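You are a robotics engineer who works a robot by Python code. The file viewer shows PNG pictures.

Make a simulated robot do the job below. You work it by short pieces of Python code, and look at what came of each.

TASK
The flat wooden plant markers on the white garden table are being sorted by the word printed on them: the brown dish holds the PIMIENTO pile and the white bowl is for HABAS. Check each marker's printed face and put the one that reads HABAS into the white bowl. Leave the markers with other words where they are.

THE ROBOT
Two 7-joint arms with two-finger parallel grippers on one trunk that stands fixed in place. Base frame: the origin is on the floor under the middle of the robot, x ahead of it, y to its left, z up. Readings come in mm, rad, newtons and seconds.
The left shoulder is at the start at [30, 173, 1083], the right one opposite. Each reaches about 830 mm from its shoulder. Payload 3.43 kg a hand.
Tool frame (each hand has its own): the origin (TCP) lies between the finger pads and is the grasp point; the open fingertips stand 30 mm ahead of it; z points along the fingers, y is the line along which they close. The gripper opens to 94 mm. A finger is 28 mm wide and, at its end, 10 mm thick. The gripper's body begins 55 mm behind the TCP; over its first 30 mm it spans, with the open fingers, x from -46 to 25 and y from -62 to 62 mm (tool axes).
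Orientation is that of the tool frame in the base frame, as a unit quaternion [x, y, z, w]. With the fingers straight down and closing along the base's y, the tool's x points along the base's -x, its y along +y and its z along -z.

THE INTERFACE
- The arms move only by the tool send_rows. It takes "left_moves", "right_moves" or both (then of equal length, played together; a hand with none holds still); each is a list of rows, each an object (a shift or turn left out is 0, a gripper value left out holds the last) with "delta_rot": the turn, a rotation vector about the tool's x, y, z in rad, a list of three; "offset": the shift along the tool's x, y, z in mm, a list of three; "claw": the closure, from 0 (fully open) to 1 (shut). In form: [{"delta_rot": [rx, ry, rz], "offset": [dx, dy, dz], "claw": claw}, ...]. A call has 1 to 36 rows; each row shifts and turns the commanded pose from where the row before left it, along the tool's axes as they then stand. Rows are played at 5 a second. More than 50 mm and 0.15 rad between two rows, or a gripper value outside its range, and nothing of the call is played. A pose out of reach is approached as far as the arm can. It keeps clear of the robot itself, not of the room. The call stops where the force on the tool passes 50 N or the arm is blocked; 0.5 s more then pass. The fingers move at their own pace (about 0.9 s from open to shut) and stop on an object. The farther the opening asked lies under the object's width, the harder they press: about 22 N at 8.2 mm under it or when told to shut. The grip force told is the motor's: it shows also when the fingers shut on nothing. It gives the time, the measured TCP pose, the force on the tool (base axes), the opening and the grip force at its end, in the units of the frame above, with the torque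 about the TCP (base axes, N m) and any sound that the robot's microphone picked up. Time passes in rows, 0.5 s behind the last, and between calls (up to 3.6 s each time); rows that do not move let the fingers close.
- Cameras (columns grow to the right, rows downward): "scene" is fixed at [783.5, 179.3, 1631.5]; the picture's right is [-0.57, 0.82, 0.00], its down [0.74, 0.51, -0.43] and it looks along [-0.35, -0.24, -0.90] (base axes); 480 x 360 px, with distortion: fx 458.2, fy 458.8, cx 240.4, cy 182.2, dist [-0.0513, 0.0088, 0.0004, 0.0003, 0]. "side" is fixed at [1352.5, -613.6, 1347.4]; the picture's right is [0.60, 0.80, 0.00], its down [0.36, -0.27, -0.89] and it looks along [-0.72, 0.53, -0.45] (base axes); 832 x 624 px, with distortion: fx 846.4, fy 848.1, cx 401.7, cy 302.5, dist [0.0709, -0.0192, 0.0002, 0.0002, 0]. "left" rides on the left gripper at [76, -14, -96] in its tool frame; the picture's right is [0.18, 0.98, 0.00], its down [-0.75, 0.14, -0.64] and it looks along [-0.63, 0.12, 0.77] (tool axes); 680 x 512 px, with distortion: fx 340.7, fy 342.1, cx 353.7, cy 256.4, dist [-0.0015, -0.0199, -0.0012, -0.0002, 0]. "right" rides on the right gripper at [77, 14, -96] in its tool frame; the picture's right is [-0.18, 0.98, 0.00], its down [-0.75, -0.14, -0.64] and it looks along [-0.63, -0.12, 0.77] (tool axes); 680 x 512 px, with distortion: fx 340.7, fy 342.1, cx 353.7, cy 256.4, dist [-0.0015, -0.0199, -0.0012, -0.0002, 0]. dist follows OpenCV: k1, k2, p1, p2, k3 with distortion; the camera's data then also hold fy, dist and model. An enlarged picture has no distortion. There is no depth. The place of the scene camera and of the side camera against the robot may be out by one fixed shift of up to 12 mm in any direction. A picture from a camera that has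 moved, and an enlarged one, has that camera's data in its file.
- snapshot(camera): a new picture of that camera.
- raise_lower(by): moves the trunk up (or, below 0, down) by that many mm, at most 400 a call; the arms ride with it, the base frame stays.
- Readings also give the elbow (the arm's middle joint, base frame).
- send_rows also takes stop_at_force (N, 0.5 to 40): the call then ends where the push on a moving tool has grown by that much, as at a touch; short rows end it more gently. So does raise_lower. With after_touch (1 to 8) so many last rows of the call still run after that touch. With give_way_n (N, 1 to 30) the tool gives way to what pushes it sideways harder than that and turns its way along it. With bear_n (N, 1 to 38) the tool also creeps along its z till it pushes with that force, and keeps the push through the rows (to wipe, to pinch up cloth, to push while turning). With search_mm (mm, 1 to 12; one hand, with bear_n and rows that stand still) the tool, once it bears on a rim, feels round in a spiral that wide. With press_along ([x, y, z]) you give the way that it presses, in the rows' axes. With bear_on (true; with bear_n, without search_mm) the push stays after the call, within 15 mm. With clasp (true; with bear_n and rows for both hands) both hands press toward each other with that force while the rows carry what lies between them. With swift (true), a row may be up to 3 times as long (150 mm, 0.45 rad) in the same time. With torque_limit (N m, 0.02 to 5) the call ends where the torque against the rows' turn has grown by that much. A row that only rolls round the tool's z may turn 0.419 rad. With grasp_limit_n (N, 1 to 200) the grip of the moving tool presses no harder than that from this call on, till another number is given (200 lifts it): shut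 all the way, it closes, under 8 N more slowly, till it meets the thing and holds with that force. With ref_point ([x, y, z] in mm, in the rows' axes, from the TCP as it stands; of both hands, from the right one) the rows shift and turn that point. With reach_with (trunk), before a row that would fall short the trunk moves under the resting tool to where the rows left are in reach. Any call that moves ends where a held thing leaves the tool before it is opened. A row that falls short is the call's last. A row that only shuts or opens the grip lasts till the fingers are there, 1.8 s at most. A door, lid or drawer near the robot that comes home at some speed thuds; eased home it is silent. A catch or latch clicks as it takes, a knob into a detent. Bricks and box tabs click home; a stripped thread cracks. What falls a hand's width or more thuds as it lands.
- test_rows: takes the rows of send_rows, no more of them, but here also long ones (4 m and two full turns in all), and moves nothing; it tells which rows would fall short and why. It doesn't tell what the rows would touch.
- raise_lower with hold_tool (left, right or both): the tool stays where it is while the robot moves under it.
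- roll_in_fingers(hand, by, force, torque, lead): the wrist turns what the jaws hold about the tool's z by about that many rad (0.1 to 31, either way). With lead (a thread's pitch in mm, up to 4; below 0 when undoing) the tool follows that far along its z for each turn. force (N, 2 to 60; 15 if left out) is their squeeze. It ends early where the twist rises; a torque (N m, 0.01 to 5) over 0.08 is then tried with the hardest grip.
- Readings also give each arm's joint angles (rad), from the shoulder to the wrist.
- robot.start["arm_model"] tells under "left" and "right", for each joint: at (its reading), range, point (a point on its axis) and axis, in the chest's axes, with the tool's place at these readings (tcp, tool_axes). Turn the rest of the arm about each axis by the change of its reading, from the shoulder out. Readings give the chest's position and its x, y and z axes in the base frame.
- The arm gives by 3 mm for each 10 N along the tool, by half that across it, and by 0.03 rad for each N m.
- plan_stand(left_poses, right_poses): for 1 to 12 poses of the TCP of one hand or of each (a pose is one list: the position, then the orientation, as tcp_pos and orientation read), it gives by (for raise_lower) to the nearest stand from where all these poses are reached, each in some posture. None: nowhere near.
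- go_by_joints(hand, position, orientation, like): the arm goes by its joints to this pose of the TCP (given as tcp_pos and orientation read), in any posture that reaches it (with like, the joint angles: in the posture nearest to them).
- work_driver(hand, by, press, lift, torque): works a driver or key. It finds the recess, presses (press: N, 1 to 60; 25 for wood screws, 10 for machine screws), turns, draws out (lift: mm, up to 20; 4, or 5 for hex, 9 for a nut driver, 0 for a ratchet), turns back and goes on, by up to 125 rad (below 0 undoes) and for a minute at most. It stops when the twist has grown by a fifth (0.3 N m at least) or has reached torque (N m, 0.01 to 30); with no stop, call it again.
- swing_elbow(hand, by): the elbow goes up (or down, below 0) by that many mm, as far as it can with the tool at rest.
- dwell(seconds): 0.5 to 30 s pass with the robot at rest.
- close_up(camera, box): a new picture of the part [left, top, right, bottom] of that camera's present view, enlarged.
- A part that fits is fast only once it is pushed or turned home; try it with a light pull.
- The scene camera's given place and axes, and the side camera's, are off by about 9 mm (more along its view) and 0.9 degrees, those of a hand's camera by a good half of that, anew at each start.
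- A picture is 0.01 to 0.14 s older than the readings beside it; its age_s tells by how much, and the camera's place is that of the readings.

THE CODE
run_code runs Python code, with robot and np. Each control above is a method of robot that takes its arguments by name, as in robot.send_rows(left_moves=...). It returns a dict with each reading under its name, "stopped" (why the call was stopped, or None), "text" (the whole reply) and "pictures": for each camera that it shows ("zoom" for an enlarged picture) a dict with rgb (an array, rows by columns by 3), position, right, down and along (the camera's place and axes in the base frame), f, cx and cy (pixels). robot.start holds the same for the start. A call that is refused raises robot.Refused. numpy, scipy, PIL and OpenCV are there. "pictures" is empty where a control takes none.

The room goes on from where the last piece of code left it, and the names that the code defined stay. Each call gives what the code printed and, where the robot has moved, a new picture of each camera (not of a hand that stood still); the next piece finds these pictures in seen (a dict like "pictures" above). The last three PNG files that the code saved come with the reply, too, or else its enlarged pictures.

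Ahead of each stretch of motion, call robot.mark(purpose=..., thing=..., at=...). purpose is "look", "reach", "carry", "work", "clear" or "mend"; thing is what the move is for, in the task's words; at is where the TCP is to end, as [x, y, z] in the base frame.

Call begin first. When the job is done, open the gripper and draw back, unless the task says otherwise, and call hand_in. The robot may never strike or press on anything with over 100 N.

Request:
begin()

```text
The code runs in /workdir/runs/start0.
time_s: 0.0
left_tcp_pos: [477.6, 261.4, 1031.5]
left_orientation: [0.0, 1.0, 0.0, 0.0]
left_wrist_force: [0.1, 0.0, 0.5]
left_wrist_torque: [-0.01, -0.02, 0.0]
left_gripper_width: 94.1
left_grasp_force: 0.0
left_joint angles: [0.012, 0.436, -0.073, 1.604, -0.358, 1.101, 0.086]
left_elbow: [197.8, 271.7, 1339.0]
right_tcp_pos: [413.0, -117.4, 1084.3]
right_orientation: [0.0, 1.0, 0.0, -0.001]
right_wrist_force: [-0.1, 0.2, -0.5]
right_wrist_torque: [0.01, 0.01, 0.0]
right_gripper_width: 93.8
right_grasp_force: 0.1
right_joint angles: [-0.356, 0.298, -0.056, 1.813, -0.347, 1.161, 0.463]
right_elbow: [148.7, -233.4, 1375.6]
trunk travel left (down, up): [-200.0, 210.0]
chest position: [0.1, 0.3, 1081.7]
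chest axes: [[1.0, 0.0, 0.0], [0.0, 1.0, 0.0], [0.0, 0.0, 1.0]]
at 0 s; pictures: scene, right, left, side
```

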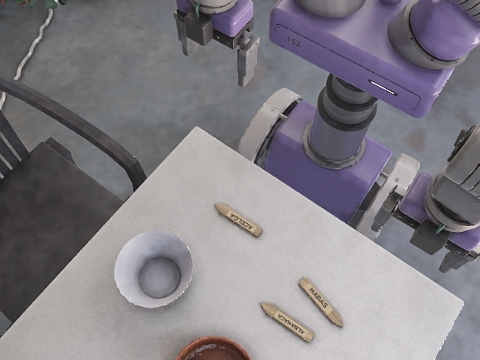

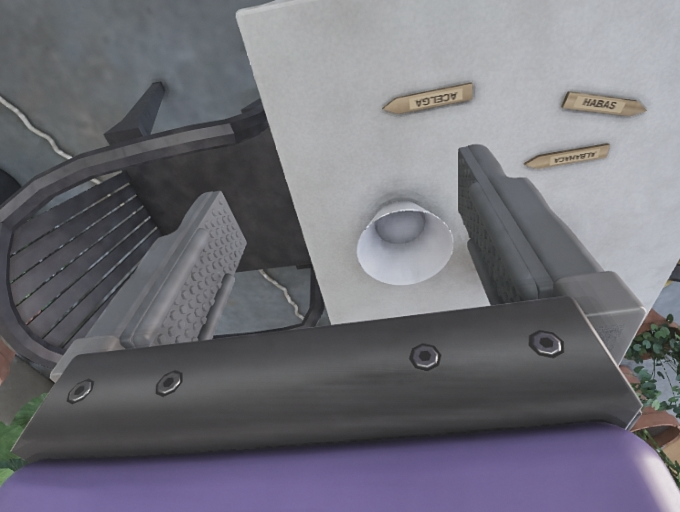

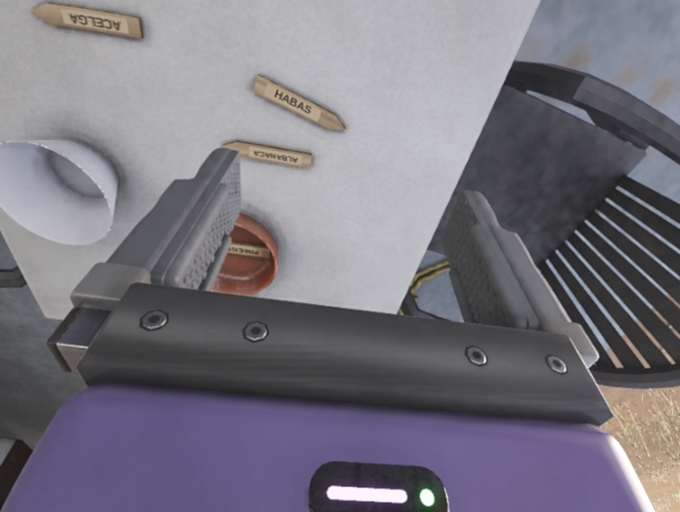

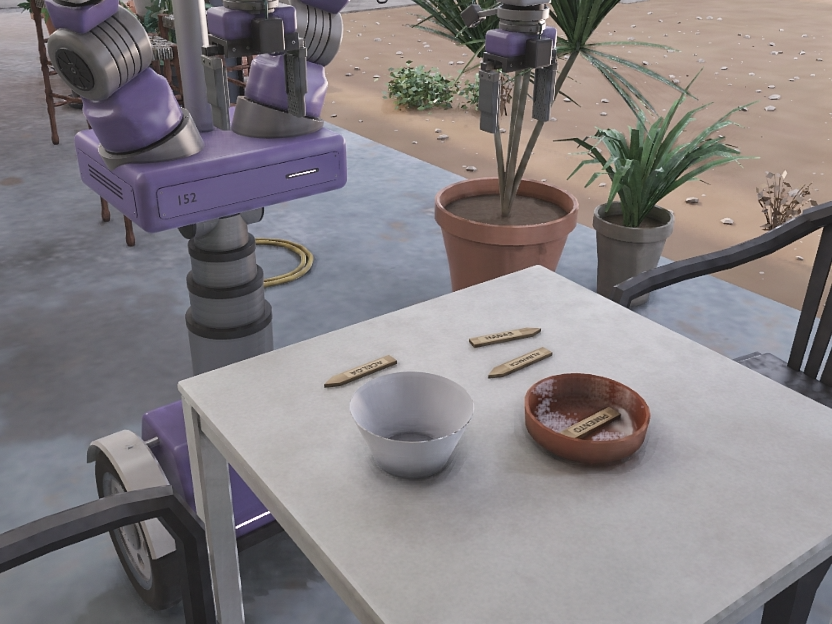

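```python
import json
print(robot.start.keys())
for k,p in robot.start['pictures'].items():
    print(k,{a:(np.round(b,4).tolist() if a not in('model',) else b) for a,b in p.items() if a!='rgb'})
print(robot.start['arm_model'])
z1=robot.close_up(camera='left',box=[210,50,370,190])
z2=robot.close_up(camera='scene',box=[245,260,365,350])
z3=robot.close_up(camera='side',box=[450,300,570,390])
print(z1['text'])
```

```text
dict_keys(['stopped', 'text', 'time_s', 'left_tcp_pos', 'left_orientation', 'left_wrist_force', 'left_wrist_torque', 'left_gripper_width', 'left_grasp_force', 'left_joint angles', 'left_elbow', 'right_tcp_pos', 'right_orientation', 'right_wrist_force', 'right_wrist_torque', 'right_gripper_width', 'right_grasp_force', 'right_joint angles', 'right_elbow', 'trunk travel left (down, up)', 'chest position', 'chest axes', 'pictures', 'arm_model'])
scene {'position': [783.5, 179.3, 1631.5], 'right': [-0.5662, 0.8243, 0.0], 'down': [0.744, 0.5111, -0.4304], 'along': [-0.3548, -0.2437, -0.9026], 'f': 458.2, 'cx': 240.4, 'cy': 182.2, 'fy': 458.8, 'dist': [-0.0513, 0.0088, 0.0004, 0.0003, 0.0], 'model': 'radial', 'age_s': 0.042}
right {'position': [336.8, -103.6, 1181.9], 'right': [0.1853, 0.9827, -0.0004], 'down': [0.7535, -0.1418, 0.642], 'along': [0.6308, -0.1192, -0.7667], 'f': 340.7, 'cx': 353.7, 'cy': 256.4, 'fy': 342.1, 'dist': [-0.0015, -0.0199, -0.0012, -0.0002, 0.0], 'model': 'radial', 'age_s': 0.053}
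left {'position': [401.2, 246.6, 1127.5], 'right': [-0.1836, 0.983, -0.0002], 'down': [0.7537, 0.1409, 0.6419], 'along': [0.631, 0.1177, -0.7668], 'f': 340.7, 'cx': 353.7, 'cy': 256.4, 'fy': 342.1, 'dist': [-0.0015, -0.0199, -0.0012, -0.0002, 0.0], 'model': 'radial', 'age_s': 0.049}
side {'position': [1352.5, -613.6, 1347.4], 'right': [0.5971, 0.8022, 0.0], 'down': [0.3608, -0.2686, -0.8931], 'along': [-0.7164, 0.5333, -0.4498], 'f': 846.4, 'cx': 401.7, 'cy': 302.5, 'fy': 848.1, 'dist': [0.0709, -0.0192, 0.0002, 0.0002, 0.0], 'model': 'radial', 'age_s': 0.04}
{'left': {'at': [0.01239, 0.43651, -0.07243, 1.60378, -0.35849, 1.10095, 0.08587], 'range': [[-2.25147, 2.25147], [-1.46608, 2.05949], [-2.56563, 2.56563], [0.03491, 2.56563], [-2.86234, 2.86234], [-2.00713, 2.00713], [-3.00197, 3.00197]], 'point': [[30.0, 119.2, -148.5], [30.0, 173.4, 0.0], [70.9, 204.0, 82.2], [198.4, 272.9, 258.8], [299.0, 276.7, 245.3], [478.8, 261.2, 153.7], [478.8, 261.2, 83.7]], 'axis': [[0.0, 0.3429, 0.9394], [-0.0123, 0.9393, -0.3429], [-0.4228, -0.3156, -0.8495], [-0.0779, 0.9466, -0.3129], [-0.8884, 0.0765, 0.4526], [0.0857, 0.9963, 0.0], [-0.0001, 0.0, 1.0]], 'slides': [False, False, False, False, False, False, False], 'tcp': [478.8, 261.2, -51.3], 'tool_axes': [[-1.0, 0.0, -0.0001], [0.0, 1.0, 0.0], [0.0001, 0.0, -1.0]]}, 'right': {'at': [-0.3557, 0.29863, -0.05515, 1.8134, -0.34662, 1.15977, 0.46251], 'range': [[-2.25147, 2.25147], [-1.46608, 2.05949], [-2.56563, 2.56563], [0.03491, 2.56563], [-2.86234, 2.86234], [-2.00713, 2.00713], [-3.00197, 3.00197]], 'point': [[30.0, -119.2, -148.5], [30.0, -173.4, 0.0], [56.7, -195.8, 90.2], [151.3, -235.1, 294.4], [246.8, -201.0, 287.1], [412.9, -118.2, 206.4], [412.9, -118.1, 136.4]], 'axis': [[0.0, 0.3429, -0.9394], [-0.3483, 0.8806, 0.3214],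 [0.2757, -0.2315, 0.933], [-0.2984, 0.902, 0.312], [0.8208, 0.4094, -0.3985], [-0.4462, 0.8949, 0.0004], [0.0008, 0.0009, -1.0]], 'slides': [False, False, False, False, False, False, False], 'tcp': [413.0, -118.0, 1.4], 'tool_axes': [[-1.0, 0.0, -0.0008], [0.0, 1.0, 0.0008], [0.0008, 0.0009, -1.0]]}}
3.66 times; it has an f, cx and cy of its own
at 0 s; pictures: 002_zoom.png, 003_zoom.png, 004_zoom.png
```

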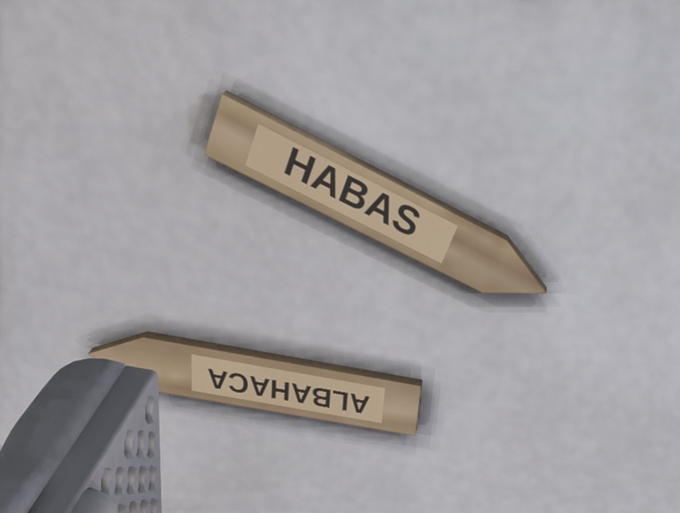

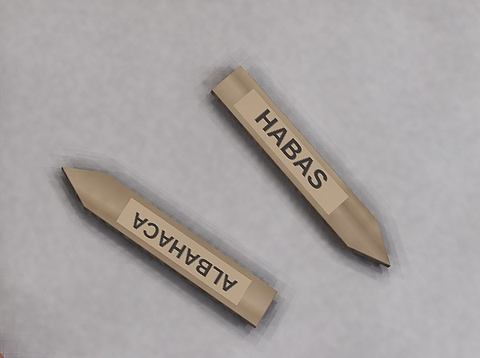

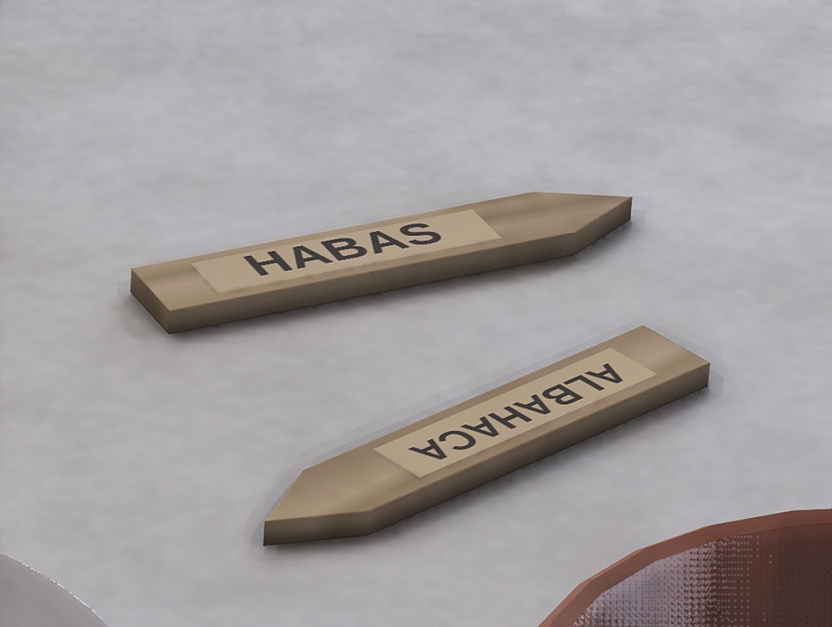

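```python
z4=robot.close_up(camera='right',box=[510,70,670,190])
z5=robot.close_up(camera='side',box=[310,335,490,485])
z6=robot.close_up(camera='side',box=[510,360,670,480])
for z in (z1,z2,z3,z4,z5,z6):
    p=z['pictures']['zoom']; print(p['rgb'].shape,{a:(np.round(b,4).tolist() if a not in('model',) else b) for a,b in p.items() if a!='rgb'})
```

```text
(513, 680, 3) {'position': [401.2, 246.6, 1127.5], 'right': [-0.1836, 0.983, -0.0002], 'down': [0.7537, 0.1409, 0.6419], 'along': [0.631, 0.1177, -0.7668], 'f': 1246.1, 'cx': 574.1, 'cy': 754.8, 'age_s': 0.049}
(358, 480, 3) {'position': [783.5, 179.3, 1631.5], 'right': [-0.5662, 0.8243, 0.0], 'down': [0.744, 0.5111, -0.4304], 'along': [-0.3548, -0.2437, -0.9026], 'f': 1795.3, 'cx': -15.6, 'cy': -304.9, 'age_s': 0.042}
(627, 832, 3) {'position': [1352.5, -613.6, 1347.4], 'right': [0.5971, 0.8022, 0.0], 'down': [0.3608, -0.2686, -0.8931], 'along': [-0.7164, 0.5333, -0.4498], 'f': 5889.4, 'cx': -335.6, 'cy': 18.9, 'age_s': 0.04}
(513, 680, 3) {'position': [336.8, -103.6, 1181.9], 'right': [0.1853, 0.9827, -0.0004], 'down': [0.7535, -0.1418, 0.642], 'along': [0.6308, -0.1192, -0.7667], 'f': 1362.6, 'cx': -626.0, 'cy': 770.7, 'age_s': 0.053}
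(627, 832, 3) {'position': [1352.5, -613.6, 1347.4], 'right': [0.5971, 0.8022, 0.0], 'down': [0.3608, -0.2686, -0.8931], 'along': [-0.7164, 0.5333, -0.4498], 'f': 3559.0, 'cx': 423.1, 'cy': -136.2, 'age_s': 0.04}
(627, 832, 3) {'position': [1352.5, -613.6, 1347.4], 'right': [0.5971, 0.8022, 0.0], 'down': [0.3608, -0.2686, -0.8931], 'along': [-0.7164, 0.5333, -0.4498], 'f': 4441.3, 'cx': -565.8, 'cy': -298.7, 'age_s': 0.04}
at 0 s; pictures: 005_zoom.png, 006_zoom.png, 007_zoom.png
```

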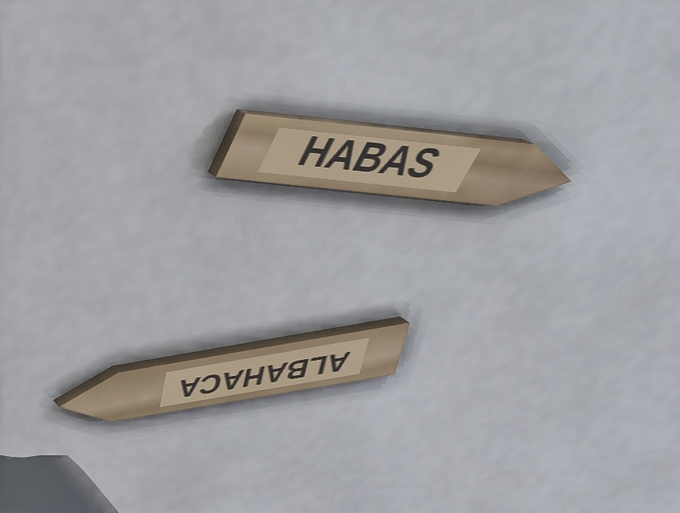

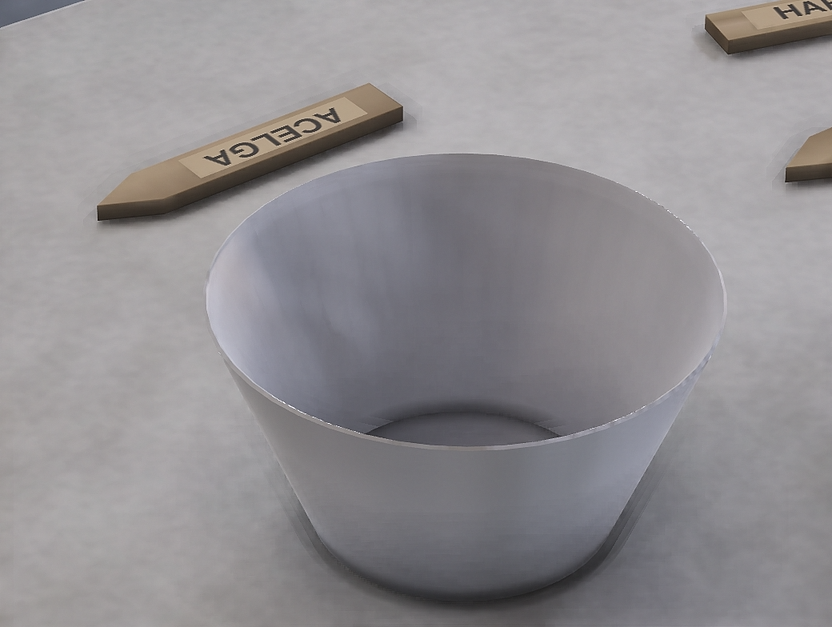

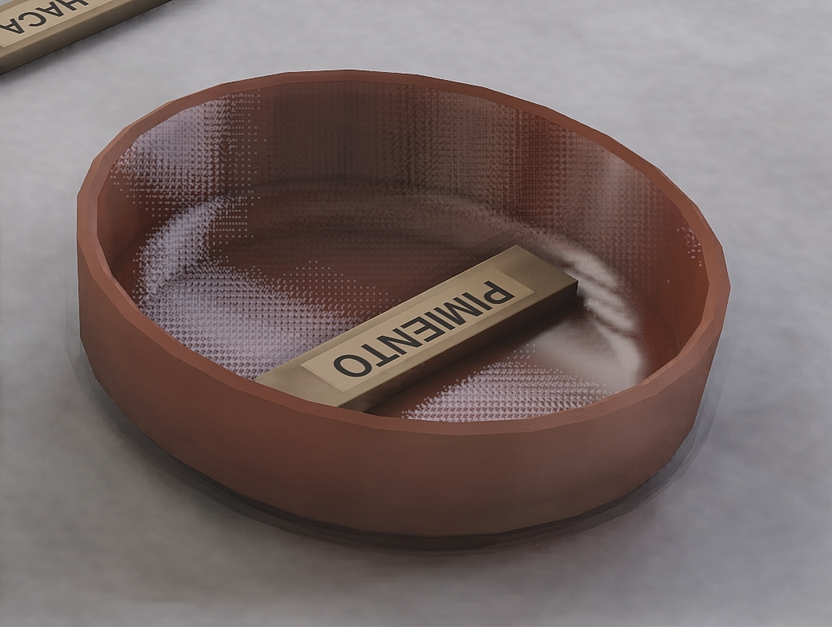

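```python
import cv2
from scipy.spatial.transform import Rotation as Rot
from scipy.optimize import least_squares
def ray(p,uv):
    fx=p['f']; fy=p.get('fy',fx)
    if 'dist' in p and p['dist'] is not None:
        K=np.array([[fx,0,p['cx']],[0,fy,p['cy']],[0,0,1.]])
        x,y=cv2.undistortPoints(np.array([[uv]],float),K,np.array(p['dist'],float))[0,0]
    else:
        x,y=(uv[0]-p['cx'])/fx,(uv[1]-p['cy'])/fy
    d=np.array(p['right'])*x+np.array(p['down'])*y+np.array(p['along'])
    return np.array(p['position'],float),d/np.linalg.norm(d)
def proj(p,X):
    X=np.atleast_2d(np.array(X,float))-np.array(p['position'])
    c=np.stack([X@np.array(p['right']),X@np.array(p['down']),X@np.array(p['along'])],1)
    fx=p['f']; fy=p.get('fy',fx)
    K=np.array([[fx,0,p['cx']],[0,fy,p['cy']],[0,0,1.]])
    return cv2.projectPoints(c,np.zeros(3),np.zeros(3),K,np.array(p.get('dist',[0]*5),float))[0][:,0]
def tri(obs):
    A=np.zeros((3,3));b=np.zeros(3);rs=[ray(p,uv) for p,uv in obs]
    for o,d in rs:
        M=np.eye(3)-np.outer(d,d);A+=M;b+=M@o
    X=np.linalg.solve(A,b)
    return X,[round(float(np.linalg.norm(np.cross(X-o,d))),1) for o,d in rs]
def onz(p,uv,z):
    o,d=ray(p,uv);return o+d*(z-o[2])/d[2]
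Z=lambda z:z['pictures']['zoom']
L,S,D,R_=Z(z1),Z(z2),Z(z3),Z(z4)
pts={'A':[(226,95),(241,67),(133,268),(243,113)],'B':[(206,153),(211,90),(170,311),(217,177)],'T':[(546,292),(390,263),(632,197),(570,182)],
'S1':[(507,238),(381,223),(535,192),(531,143)],'S2':[(481,293),(351,247),(577,233),(499,206)],
'aT':[(89,355),(62,166),(265,521),(58,405)],'aB1':[(421,386),(278,293),(645,325),(409,323)],'aB2':[(415,434),(257,324),(709,364),(394,374)]}
for k,v in pts.items():
    obs=list(zip([L,S,D,R_],v))
    X,r=tri(obs); X2,r2=tri([obs[0],obs[3]]); X3,r3=tri([obs[1],obs[2]])
    print(k,X.round(1),r,'hands',X2.round(1),r2,'fixed',X3.round(1),r3)
z7=robot.close_up(camera='scene',box=[100,215,210,320])
z8=robot.close_up(camera='right',box=[335,180,475,300])
z9=robot.close_up(camera='left',box=[0,115,160,260])
```

```text
A [509.3 155.3 705.8] [3.0, 12.1, 11.9, 4.0] hands [511.2 156.4 695.8] [0.5, 0.5] fixed [513.4 153.4 712.6] [11.5, 11.5]
B [528.2 149.5 706. ] [3.0, 12.1, 11.5, 2.7] hands [529.3 150.7 698.5] [0.1, 0.1] fixed [532.6 147.  712.8] [11.2, 11.2]
T [551.7 265.4 707.5] [2.1, 13.3, 10.3, 3.2] hands [551.  264.8 703.7] [0.0, 0.0] fixed [556.  264.4 713.9] [11.3, 11.3]
S1 [536.7 250.6 706.4] [2.1, 14.6, 11.1, 4.2] hands [536.4 249.2 701.5] [0.2, 0.2] fixed [540.4 250.9 712.4] [12.3, 12.3]
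S2 [555.8 244.7 707.2] [2.2, 13.9, 10.5, 3.1] hands [554.8 243.3 704.7] [0.2, 0.2] fixed [559.5 244.6 712.5] [11.8, 11.8]
aT [603.8 108.4 704.6] [3.6, 11.9, 10.9, 2.6] hands [605.6 109.2 696.9] [0.5, 0.5] fixed [608.7 105.6 712.7] [10.5, 10.5]
aB1 [594.  227.4 706.1] [3.0, 14.1, 10.7, 2.9] hands [593.  226.6 702.5] [0.6, 0.6] fixed [599.  225.9 713.6] [11.7, 11.7]
aB2 [613.1 227.  705.9] [3.3, 13.2, 10.0, 2.2] hands [611.9 226.4 703. ] [0.9, 0.9] fixed [617.8 225.3 713.1] [10.9, 10.9]
at 0 s; pictures: 008_zoom.png, 009_zoom.png, 010_zoom.png
```

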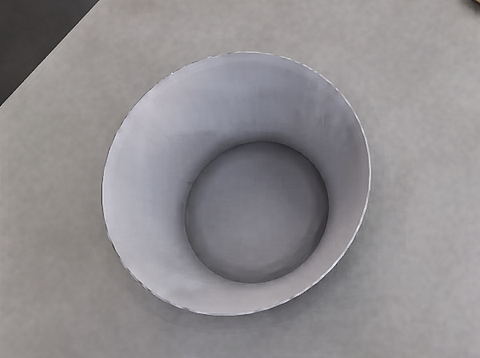

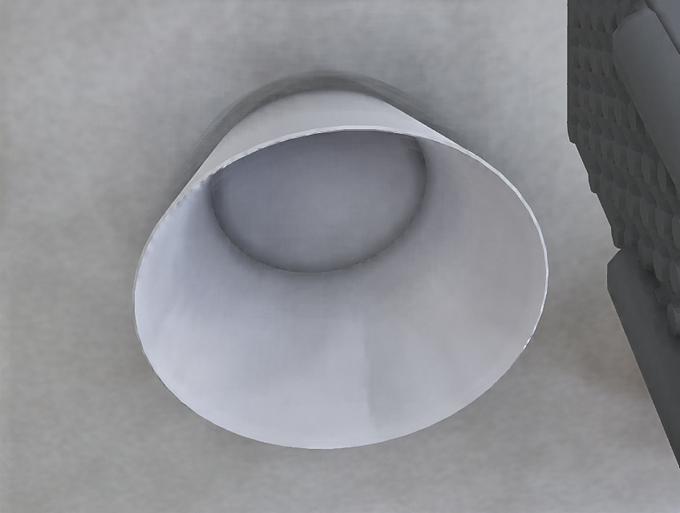

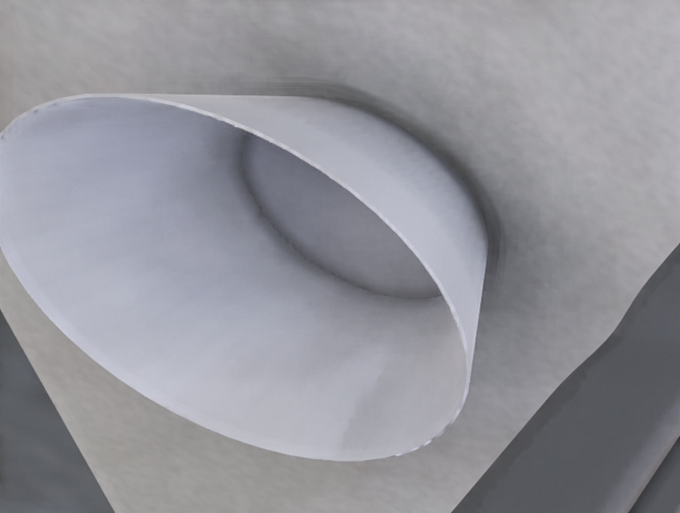

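```python
S0=robot.start['pictures']
rim={'scene':(Z(z7),[(240,52),(300,63),(350,104),(370,170),(355,236),(300,293),(225,315),(160,298),(115,250),(102,190),(125,120),(180,69)]),
'right':(Z(z8),[(350,126),(440,140),(510,182),(547,270),(525,348),(440,416),(325,448),(220,428),(160,378),(134,300),(160,222),(225,162)]),
'left':(Z(z9),[(100,94),(200,113),(300,158),(400,236),(455,310),(470,375),(440,432),(355,461),(250,440),(120,372),(30,285),(0,137)]),
'side':(Z(z5),[(465,153),(600,174),(690,228),(726,300),(690,378),(600,428),(470,449),(350,432),(260,388),(206,300),(240,225),(340,172)])}
flo={'scene':(Z(z7),[(258,141),(329,205),(255,283),(185,215)]),'right':(Z(z8),[(315,272),(427,175),(212,195),(380,252),(250,253)]),
'left':(Z(z9),[(243,165),(270,222),(330,275),(410,298)]),'side':(Z(z5),[(460,411),(365,433),(560,436)])}
cams=['left','scene','side','right']
zz={'left':L,'scene':S,'side':D,'right':R_}
obsP=[(k,c,zz[c],uv) for k,v in pts.items() for c,uv in zip(cams,v)]
names=list(pts)
tabc={'c1':[('scene',(196,126)),('side',(178,382)),('right',(237,11))],'c2':[('scene',(464,302)),('side',(539,265))]}
def cray(c,p,uv,x):
    i=cams.index(c);e=x[6*i:6*i+6]
    o,d=ray(p,uv); o=o+e[:3]
    if c in('scene','side'): o=o+x[24:27]
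    return o,Rot.from_rotvec(e[3:]).apply(d)
def hit(c,p,uv,x,z):
    o,d=cray(c,p,uv,x);return o+d*(z-o[2])/d[2]
def res(x):
    r=[]
    for i,c in enumerate(cams):
        s=(5.2,0.009) if c in('scene','side') else (3,0.005)
        r+=list(x[6*i:6*i+3]/s[0])+list(x[6*i+3:6*i+6]/s[1])
    r+=list(x[24:27]/5)
    zt=x[27]; rimp=x[28:32]; fz,fr=x[32:34]; P=x[34:].reshape(-1,2)
    for k,c,p,uv in obsP:
        r+=list((hit(c,p,uv,x,zt)[:2]-P[names.index(k)])/0.7)
    for c,(p,l) in rim.items():
        for uv in l: r.append((np.linalg.norm(hit(c,p,uv,x,rimp[2])[:2]-rimp[:2])-rimp[3])/1.0)
    for c,(p,l) in flo.items():
        for uv in l: r.append((np.linalg.norm(hit(c,p,uv,x,fz)[:2]-rimp[:2])-fr)/2.0)
    for k,l in tabc.items():
        H=np.array([hit(c,S0[c],uv,x,zt-7)[:2] for c,uv in l]); r+=list((H-H.mean(0)).ravel()/4)
    return np.array(r)
x0=np.r_[np.zeros(27),703,660,-50,790,75,700,45,np.array([tri(list(zip([L,S,D,R_],v)))[0][:2] for v in pts.values()]).ravel()]
sol=least_squares(res,x0,x_scale='jac');x=sol.x
cov=np.linalg.inv(sol.jac.T@sol.jac);sd=np.sqrt(np.diag(cov))
print(sol.cost,len(sol.fun))
for i,c in enumerate(cams):print(c,x[6*i:6*i+3].round(1),np.degrees(x[6*i+3:6*i+6]).round(2))
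print('shift',x[24:27].round(1),'ztop',x[27],sd[27],'rim',x[28:32].round(1),sd[28:32].round(1),'floor',x[32:34].round(1))
P=dict(zip(names,x[34:].reshape(-1,2)));print({k:v.round(1) for k,v in P.items()},sd[34:36])
print('width',np.linalg.norm(P['A']-P['B']),np.linalg.norm(P['S1']-P['S2']),'len',np.linalg.norm(P['T']-(P['A']+P['B'])/2))
# thickness
for top,bot in(((170,311),(170,334)),((632,197),(631,219)),((265,521),(264,545))):
    X=hit('side',D,top,x,x[27]);o,d=cray('side',D,bot,x);t=np.linalg.norm(X[:2]-o[:2])/np.linalg.norm(d[:2]);print('th',X[2]-(o+t*d)[2])
for k,l in tabc.items():print(k,[hit(c,S0[c],uv,x,x[27]-7).round(0) for c,uv in l])
```

```text
34.88926736581834 165
left [-2.8  1.8  5.3] [-0.14 -0.22  0.05]
scene [-2.3 -1.6 -8.7] [-0.06  0.33  0.29]
side [ 2.3 -1.5 -0.1] [-0.1  -0.55 -0.49]
right [ 2.7 -0.8 -2.3] [-0.25  0.16 -0.14]
shift [ 0.1 -2.8 -8.1] ztop 692.1436631497671 3.7471778771906084 rim [683.9 -91.  762.2  74.8] [2.7 2.5 3.4 0.4] floor [689.4  43.2]
{'A': array([513., 154.]), 'B': array([532.3, 148.2]), 'T': array([556. , 266.3]), 'S1': array([540.8, 250.6]), 'S2': array([560.4, 245. ]), 'aT': array([608.8, 106.2]), 'aB1': array([599. , 227.1]), 'aB2': array([618.4, 226.6])} [2.40331967 2.47274361]
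width 20.074109292592855 20.379149212450027 len 119.91584452574558
th 5.813821865801401
th 5.695377434602733
th 5.825434994113039
c1 [array([ 349., -252.,  685.]), array([ 350., -251.,  685.]), array([ 347., -250.,  685.])]
c2 [array([373., 447., 685.]), array([374., 447., 685.])]
at 0 s; pictures: none, as the robot has not moved
```

```python
def Rdown(yaw,tilt=0):
    # yaw from the start orientation (deg, ccw from above); tilt: fingers lean away from the camera side
    R0=Rot.from_quat([0,1,0,0])
    return Rot.from_euler('z',yaw,degrees=True)*Rot.from_euler('y',-tilt,degrees=True)*R0
blunt=(P['A']+P['B'])/2; ax=(P['T']-blunt)/np.linalg.norm(P['T']-blunt)
yawg=np.degrees(np.arctan2(ax[1],ax[0]));print(ax,yawg,Rdown(yawg).as_matrix().round(3))
g=blunt+ax*52
grasp=list(np.r_[g,720])+list(Rdown(yawg).as_quat())
print(g,robot.plan_stand(left_poses=[grasp])['text'])
bc=np.array([684,-91.]);fz=692
for yaw in(-22,-35,-10):
  for tilt in(20,26,30,35):
    Rr=Rdown(yaw,tilt);M=Rr.as_matrix();u=np.array([np.cos(np.radians(yaw)),np.sin(np.radians(yaw))])
    end=np.r_[bc-u*38,fz+3]
    tcp=end-M[:,0]*52-M[:,2]*30
    r=robot.plan_stand(left_poses=[list(tcp)+list(Rr.as_quat())])
    w=tcp-M[:,2]*205
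    print(yaw,tilt,tcp.round(),np.hypot(*(w[:2]-[30,173.4])).round(),w[2].round(),r['text'])
za=robot.close_up(camera='side',box=[440,0,600,150])
zb=robot.close_up(camera='side',box=[180,0,340,150])
zc=robot.close_up(camera='scene',box=[360,150,480,290])
```

```text
[0.27800746 0.96057891] 73.85868018468626 [[-0.278 -0.961  0.   ]
 [-0.961  0.278  0.   ]
 [-0.     0.    -1.   ]]
[537.10782328 201.0727025 ] by: -100.0
-22 20 [685. -91. 741.] 636.0 934.0 by: None
-22 26 [680. -89. 745.] 611.0 929.0 by: None
-22 30 [677. -88. 747.] 595.0 925.0 by: None
-22 35 [672. -86. 749.] 575.0 917.0 by: -100.0
-35 20 [684. -91. 741.] 638.0 934.0 by: None
-35 26 [680. -88. 745.] 614.0 929.0 by: None
-35 30 [677. -86. 747.] 598.0 925.0 by: None
-35 35 [674. -84. 749.] 579.0 917.0 by: -100.0
-10 20 [685. -91. 741.] 638.0 934.0 by: None
-10 26 [680. -90. 745.] 614.0 929.0 by: None
-10 30 [676. -90. 747.] 598.0 925.0 by: None
-10 35 [672. -89. 749.] 579.0 917.0 by: -100.0
at 0 s; pictures: scene, side, 024_zoom.png, 025_zoom.png, 026_zoom.png
```

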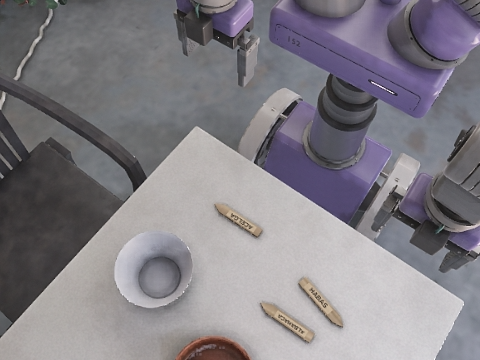

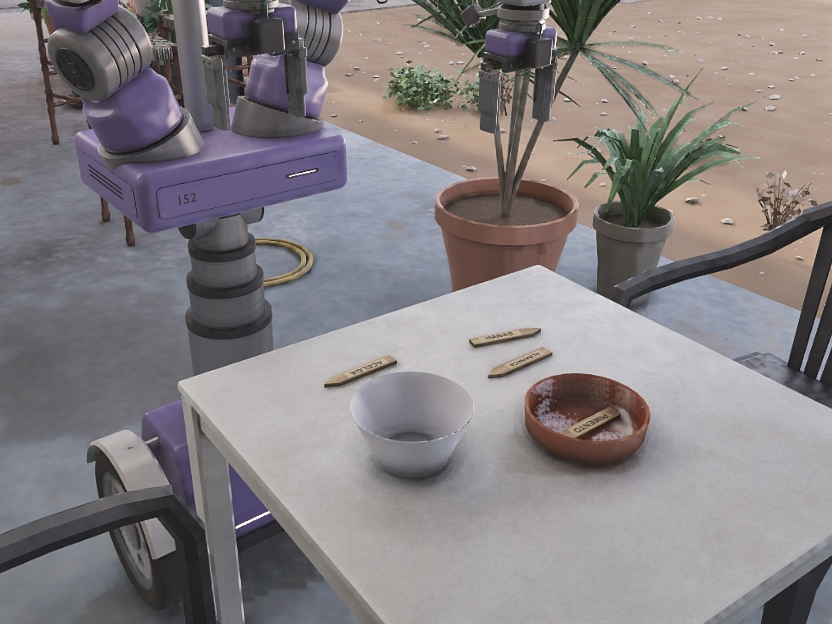

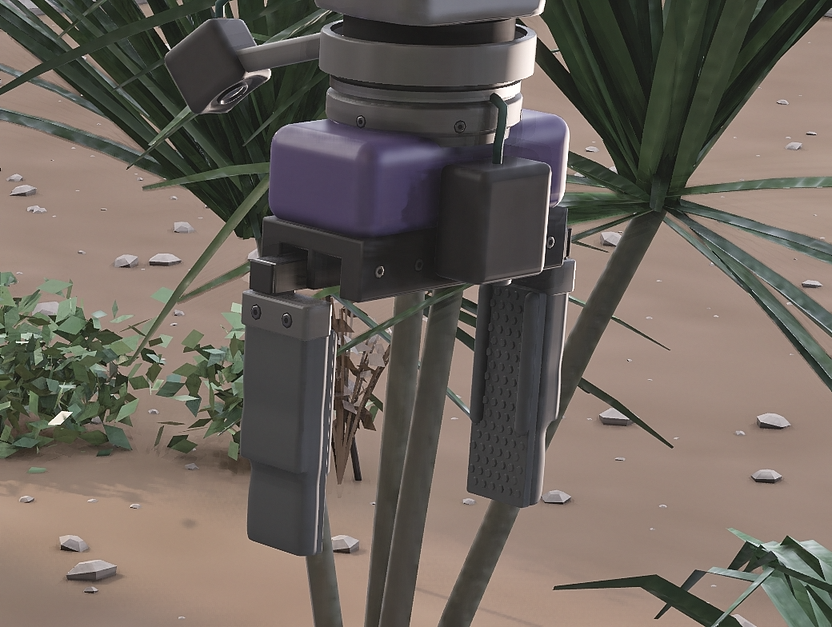

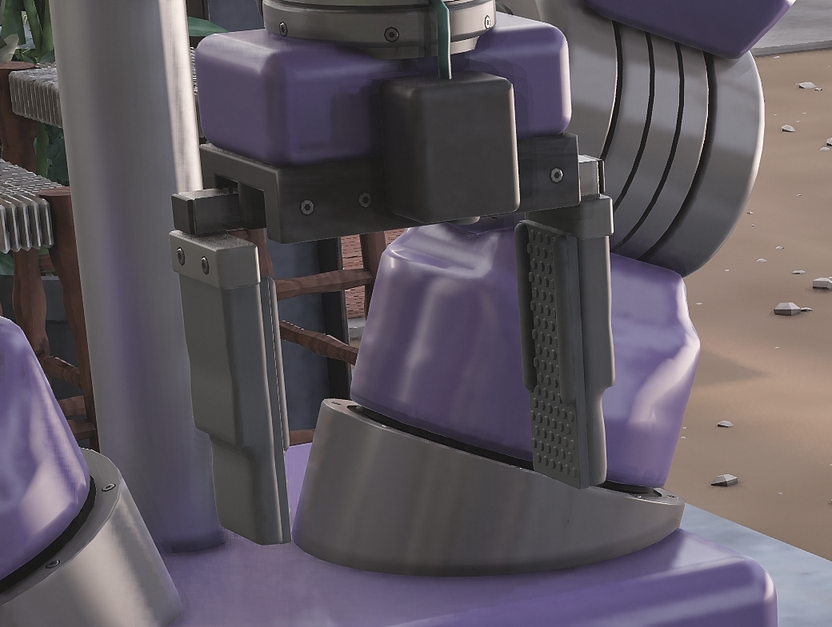

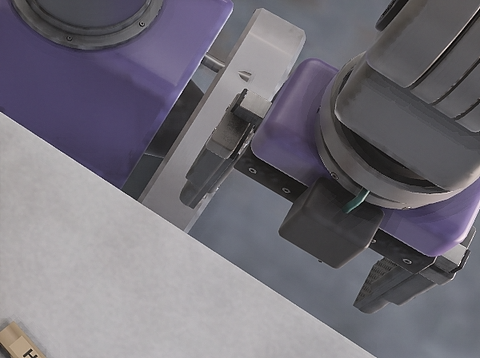

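```python
am=robot.start['arm_model']
def fk(side,q,chest=np.array([0.1,0.3,1081.7])):
    m=am[side];T=np.eye(4);pts_=[]
    for i in range(7):
        a=np.array(m['axis'][i]);a=a/np.linalg.norm(a);p=np.array(m['point'][i])
        pts_.append(T[:3,:3]@p+T[:3,3]+chest)
        Rm=Rot.from_rotvec(a*(q[i]-m['at'][i])).as_matrix();Ti=np.eye(4);Ti[:3,:3]=Rm;Ti[:3,3]=p-Rm@p;T=T@Ti
    return T[:3,:3]@np.array(m['tcp'])+T[:3,3]+chest,T[:3,:3]@np.array(m['tool_axes']).T,np.array(pts_)
for q4 in(0.035,0.2,0.3,0.4,0.5,0.6,0.8,1.0):
    q=list(am['left']['at']);q[3]=q4;_,_,pp=fk('left',q);print(q4,np.linalg.norm(pp[5]-pp[1]).round(1))
def rows_from(poses,p0,R0,claws=None):
    rows=[];p=np.array(p0,float);Rc=R0
    for i,(pn,Rn) in enumerate(poses):
        r={'offset':Rc.inv().apply(np.array(pn)-p).tolist(),'delta_rot':(Rc.inv()*Rn).as_rotvec().tolist()}
        if claws is not None and claws[i] is not None:r['claw']=float(claws[i])
        rows.append(r);p=np.array(pn,float);Rc=Rn
    return rows
p0=np.array(robot.start['left_tcp_pos']);R0=Rot.from_quat(robot.start['left_orientation'])
def place(yaw,tilt,s=52,r0=38):
    Rr=Rdown(yaw,tilt);M=Rr.as_matrix();u=np.array([np.cos(np.radians(yaw)),np.sin(np.radians(yaw))])
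    return np.r_[bc-u*r0,fz+3]-M[:,0]*s-M[:,2]*30,Rr
for tilt in(26,30,33,36):
    pp,Rp=place(-22,tilt,45)
    way=[(np.r_[g,800],Rdown(yawg)),(np.r_[g,718],Rdown(yawg)),(np.r_[g,800],Rdown(yawg)),(pp+[-30,12,90],Rp),(pp,Rp)]
    r=robot.test_rows(left_moves=rows_from(way,p0,R0));print(tilt,pp.round(),r['text'])
```

```text
0.035 621.2
0.2 624.0
0.3 623.7
0.4 621.8
0.5 618.3
0.6 613.3
0.8 598.8
1.0 578.3
26 [674. -87. 742.] every row is in reach
30 [671. -86. 743.] every row is in reach
33 [669. -85. 745.] every row is in reach
36 [666. -84. 746.] every row is in reach
at 0 s; pictures: scene, side
```

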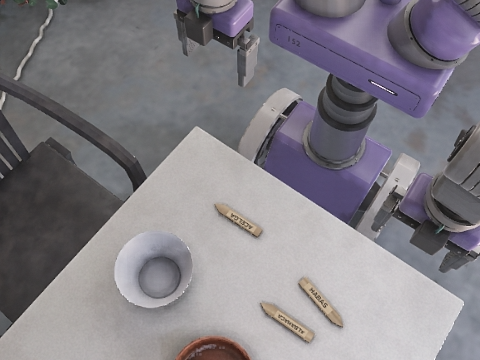

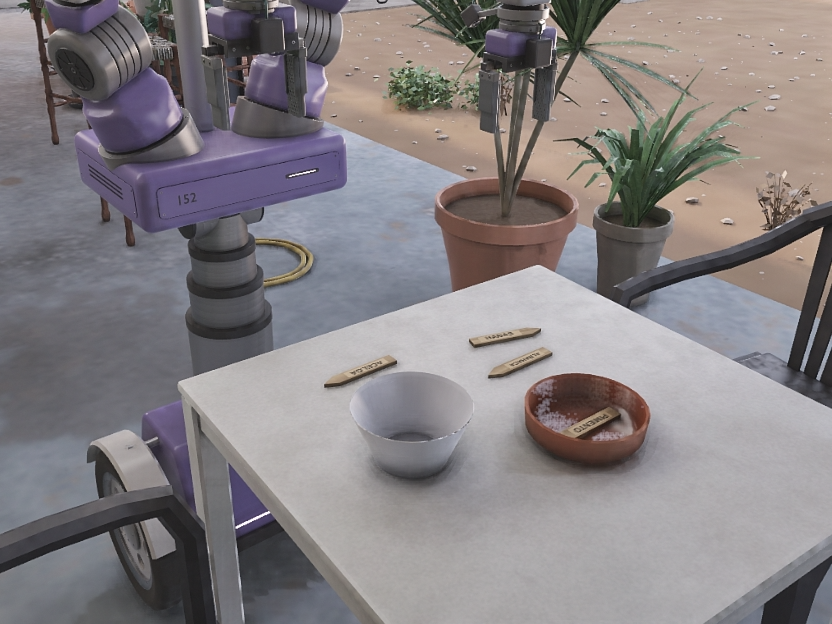

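```python
from scipy.spatial.transform import Slerp
def sm(t):
    t=np.clip(t,0,1);return t*t*(3-2*t)
hover=np.r_[g,772.]
N=15;poses=[];cl=[]
for i in range(1,N+1):
    t=i/N;a=sm(t);b=sm(t*1.08)
    pos=np.r_[p0[:2]+(hover[:2]-p0[:2])*b,p0[2]+(hover[2]-p0[2])*a]
    poses.append((pos,Rdown(yawg*b)));cl.append(0.52*min(1,t*1.4))
rows=rows_from(poses,p0,R0,cl)
print(max(np.linalg.norm(r['delta_rot']) for r in rows),max(np.linalg.norm(r['offset']) for r in rows))
t_=robot.test_rows(left_moves=rows);print(t_['text'])
if 'every row' in t_['text']:
    robot.mark(purpose='reach',thing='the marker that reads HABAS',at=[float(g[0]),float(g[1]),718.0])
    r1=robot.send_rows(left_moves=rows);print(r1['text'])
```

```text
0.13840951302824453 27.455542877170092
every row is in reach
time_s: 3.5
left_tcp_pos: [540.4, 202.8, 771.0]
left_orientation: [-0.599, 0.8, -0.001, 0.0]
left_wrist_force: [-0.4, 0.1, -0.5]
left_wrist_torque: [-0.03, -0.01, 0.01]
left_gripper_width: 45.7
left_grasp_force: 0.2
left_joint angles: [-0.089, 1.11, -0.342, 1.4, -0.068, 0.632, 1.278]
left_elbow: [333.2, 195.5, 1194.3]
right_tcp_pos: [413.0, -117.4, 1084.4]
right_orientation: [0.0, 1.0, 0.0, -0.001]
right_wrist_force: [0.4, 0.0, -0.6]
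right_wrist_torque: [-0.07, 0.01, 0.01]
right_gripper_width: 93.8
right_grasp_force: 0.1
right_joint angles: [-0.356, 0.298, -0.056, 1.813, -0.347, 1.161, 0.463]
right_elbow: [148.7, -233.4, 1375.6]
left joints allow a turn about the tool's z of: [4.887, -2.443]
trunk travel left (down, up): [-200.0, 210.0]
chest position: [0.1, 0.3, 1081.7]
chest axes: [[1.0, 0.0, 0.0], [0.0, 1.0, 0.0], [0.0, 0.0, 1.0]]
at 4 s; pictures: scene, left, side
```

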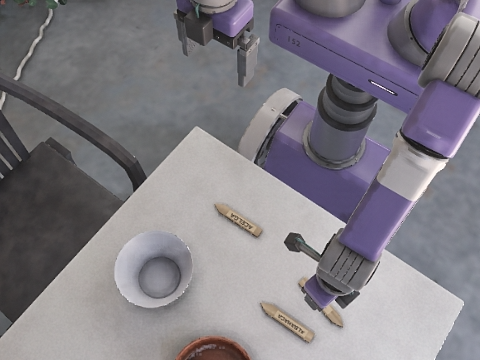

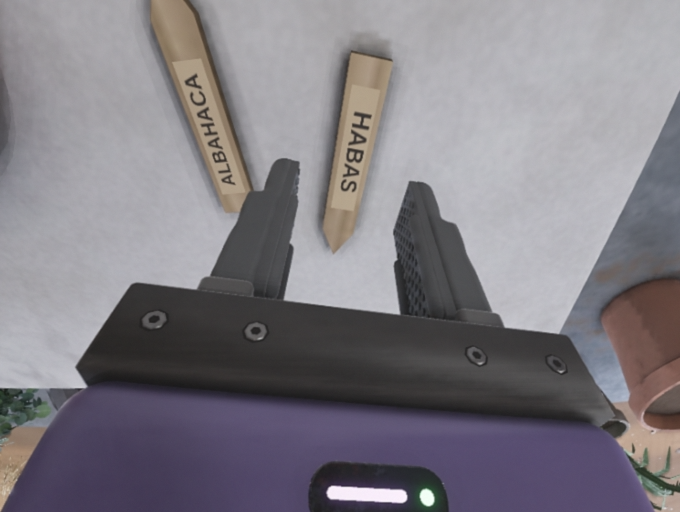

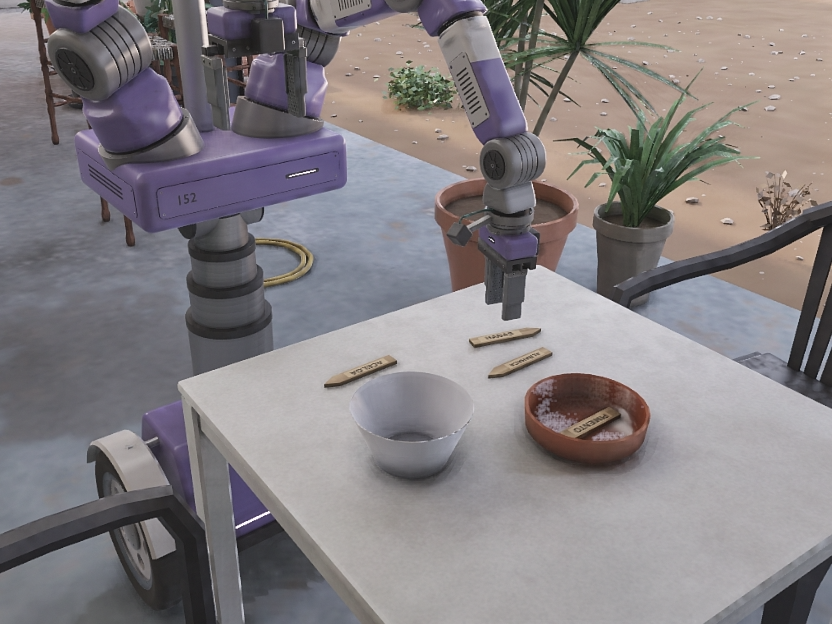

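```python
y1=robot.close_up(camera='left',box=[200,30,500,270])
y2=robot.close_up(camera='side',box=[440,250,580,360])
y3=robot.close_up(camera='left',box=[120,0,400,230])
for z in (y1,y2,y3):
    p=Z(z); print(p['rgb'].shape,{a:(np.round(b,4).tolist() if a not in('model',) else b) for a,b in p.items() if a!='rgb'})
print(y1.keys())
print(fk('left',r1['left_joint angles'])[0])
```

```text
(513, 680, 3) {'position': [530.7, 124.0, 868.0], 'right': [-0.9951, 0.0992, -0.0035], 'down': [0.0741, 0.7654, 0.6393], 'along': [0.0662, 0.6359, -0.7689], 'f': 727.0, 'cx': 347.8, 'cy': 484.1, 'age_s': 0.036}
(627, 832, 3) {'position': [1352.5, -613.6, 1347.4], 'right': [0.5971, 0.8022, 0.0], 'down': [0.3608, -0.2686, -0.8931], 'along': [-0.7164, 0.5333, -0.4498], 'f': 4836.3, 'cx': -201.2, 'cy': 299.3, 'age_s': 0.026}
(513, 680, 3) {'position': [530.7, 124.0, 868.0], 'right': [-0.9951, 0.0992, -0.0035], 'down': [0.0741, 0.7654, 0.6393], 'along': [0.0662, 0.6359, -0.7689], 'f': 745.4, 'cx': 550.4, 'cy': 570.5, 'age_s': 0.036}
dict_keys(['stopped', 'text', '2.13 times; it has an f, cx and cy of its own', 'pictures'])
[538.67130256 201.22485147 769.52304847]
at 4 s; pictures: 036_zoom.png, 037_zoom.png, 038_zoom.png
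```

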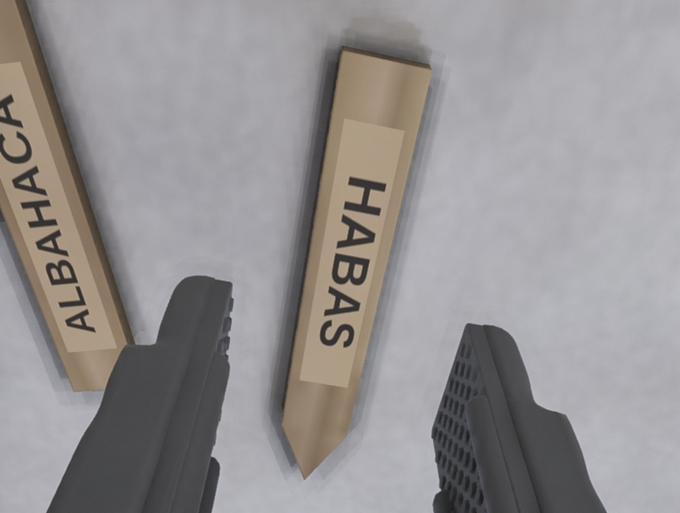

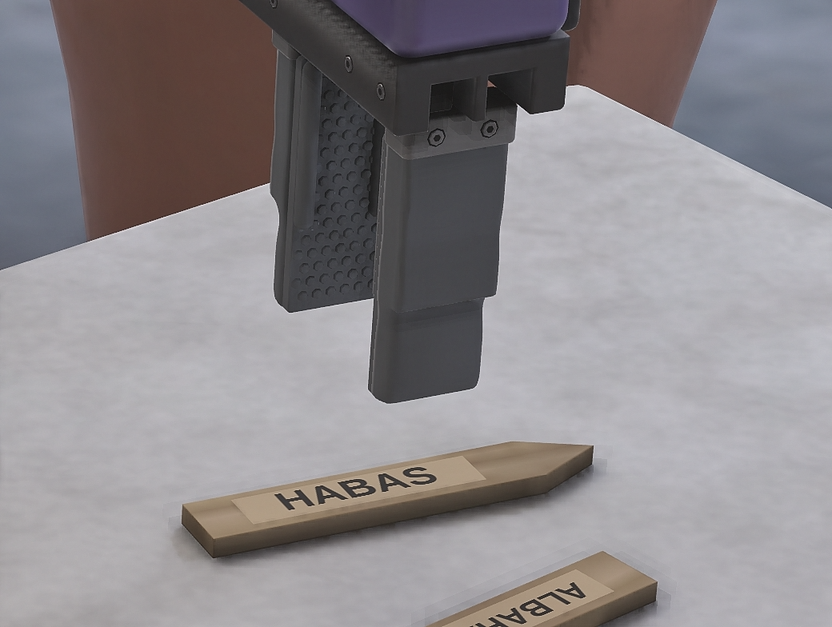

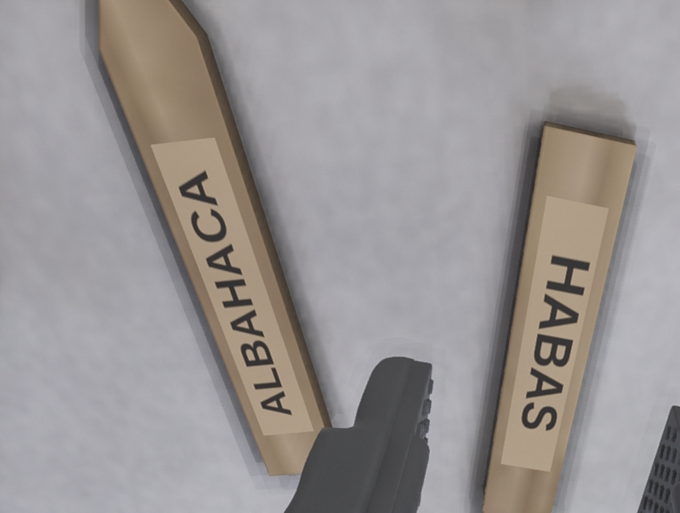

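```python
Y1,Y2=Z(y1),Z(y2)
Rh=Rot.from_quat(r1['left_orientation']);ph=np.array(r1['left_tcp_pos'])
Rrel=Rh*R0.inv()
pts2=dict(pts)
pts2.update({'l1':[(246,164),(231,108),(217,293),(259,172)],'l2':[(257,124),(254,90),(194,263),(277,128)],'l3':[(457,225),(348,197),(477,210),(478,149)],'l4':[(444,263),(327,215),(502,238),(458,192)]})
names=list(pts2)
obsP=[(k,c,zz[c],uv) for k,v in pts2.items() for c,uv in zip(cams,v)]
near={'A':(431,70),'B':(342,51),'T':(304,479),'S1':(348,433),'S2':(283,422),'aB2':(74,390),'l1':(343,119),'l2':(405,130),'l3':(348,387),'l4':(300,381)}
def lray(p,uv,x,Rr):
    o,d=ray(p,uv);return o+Rr.apply(x[0:3]),Rot.from_rotvec(Rr.apply(x[3:6])).apply(d)
fing=[((432,396),[0,-32,30]),((288,312),[13,23.5,30])]
def res2(xx):
    x=xx[:-3];dp=xx[-3:];r=list(res(x))+list(dp/1.0);Pp=x[34:].reshape(-1,2)
    for k,uv in near.items():
        o,d=lray(Y1,uv,x,Rrel);o=o+dp;X=o+d*(x[27]-o[2])/d[2];r+=list((X[:2]-Pp[names.index(k)])/0.4)
    for uv,t in fing:
        o,d=cray('side',Y2,uv,x);r+=list(np.cross(ph+dp+Rh.apply(t)-o,d)/1.2)
    return np.array(r)
x0=np.r_[x[:34],np.array([tri(list(zip([L,S,D,R_],v)))[0][:2] for v in pts2.values()]).ravel(),0,0,0]
sol=least_squares(res2,x0,x_scale='jac');x=sol.x[:-3]
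sd=np.sqrt(np.diag(np.linalg.inv(sol.jac.T@sol.jac)))
print(sol.cost,len(sol.fun),sol.x[-3:])
for i,c in enumerate(cams):print(c,x[6*i:6*i+3].round(1),np.degrees(x[6*i+3:6*i+6]).round(2))
print('shift',x[24:27].round(1),'ztop',x[27],sd[27],'rim',x[28:32].round(1),sd[28:32].round(1),'floor',x[32:34].round(1))
P=dict(zip(names,x[34:].reshape(-1,2)));print({k:v.round(1) for k,v in P.items()},sd[34:36])
blunt=(P['A']+P['B'])/2; ax=(P['T']-blunt)/np.linalg.norm(P['T']-blunt);print(np.degrees(np.arctan2(ax[1],ax[0])),blunt+ax*52,np.linalg.norm(P['T']-blunt))
# finger edges in the hand picture, in tool axes
for uv in((232,283),(468,324)):
    o,d=lray(Y1,uv,x,Rrel);o=Rh.inv().apply(o-ph);d=Rh.inv().apply(d);print((o+d*(30-o[2])/d[2]).round(1))
for k in('A','B','S1','S2','T'):print(k,Rh.inv().apply(np.r_[P[k],x[27]]-ph).round(1))
```

```text
58.892904957971794 226 [ 0.08198808 -1.96678975 -0.12959391]
left [-1.4  0.6  6.9] [ 0.16 -0.38  0.12]
scene [-0.6 -1.9 -9.3] [-0.05  0.38  0.26]
side [0.8 0.9 0.5] [-0.08 -0.57 -0.51]
right [ 4.9  1.4 -2.5] [-0.16  0.05 -0.16]
shift [ 0.2 -0.9 -8.2] ztop 695.2549973527415 1.4336002027327637 rim [685.2 -88.2 764.7  74.5] [1.3 1.4 1.4 0.3] floor [692.  43.]
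{'A': array([515.3, 155.7]), 'B': array([534.4, 150. ]), 'T': array([558.4, 267.8]), 'S1': array([542.9, 251.6]), 'S2': array([562.3, 245.9]), 'aT': array([610.7, 108.1]), 'aB1': array([601. , 228.5]), 'aB2': array([620.6, 228.1]), 'l1': array([535.5, 163.4]), 'l2': array([521.8, 167.2]), 'l3': array([541.4, 234.6]), 'l4': array([554.9, 231.1])} [0.97559785 0.99324628]
73.73124344645211 [539.43677801 202.76119878] 119.71787569053541
[ 15.  -23.2  30. ]
[15.1 24.6 30. ]
A [52.2 10.9 75.8]
B [52.2 -9.  75.8]
S1 [-47.7  11.4  75.7]
S2 [-47.6  -8.7  75.7]
T [-67.5   1.1  75.7]
at 4 s; pictures: none, as the robot has not moved
```

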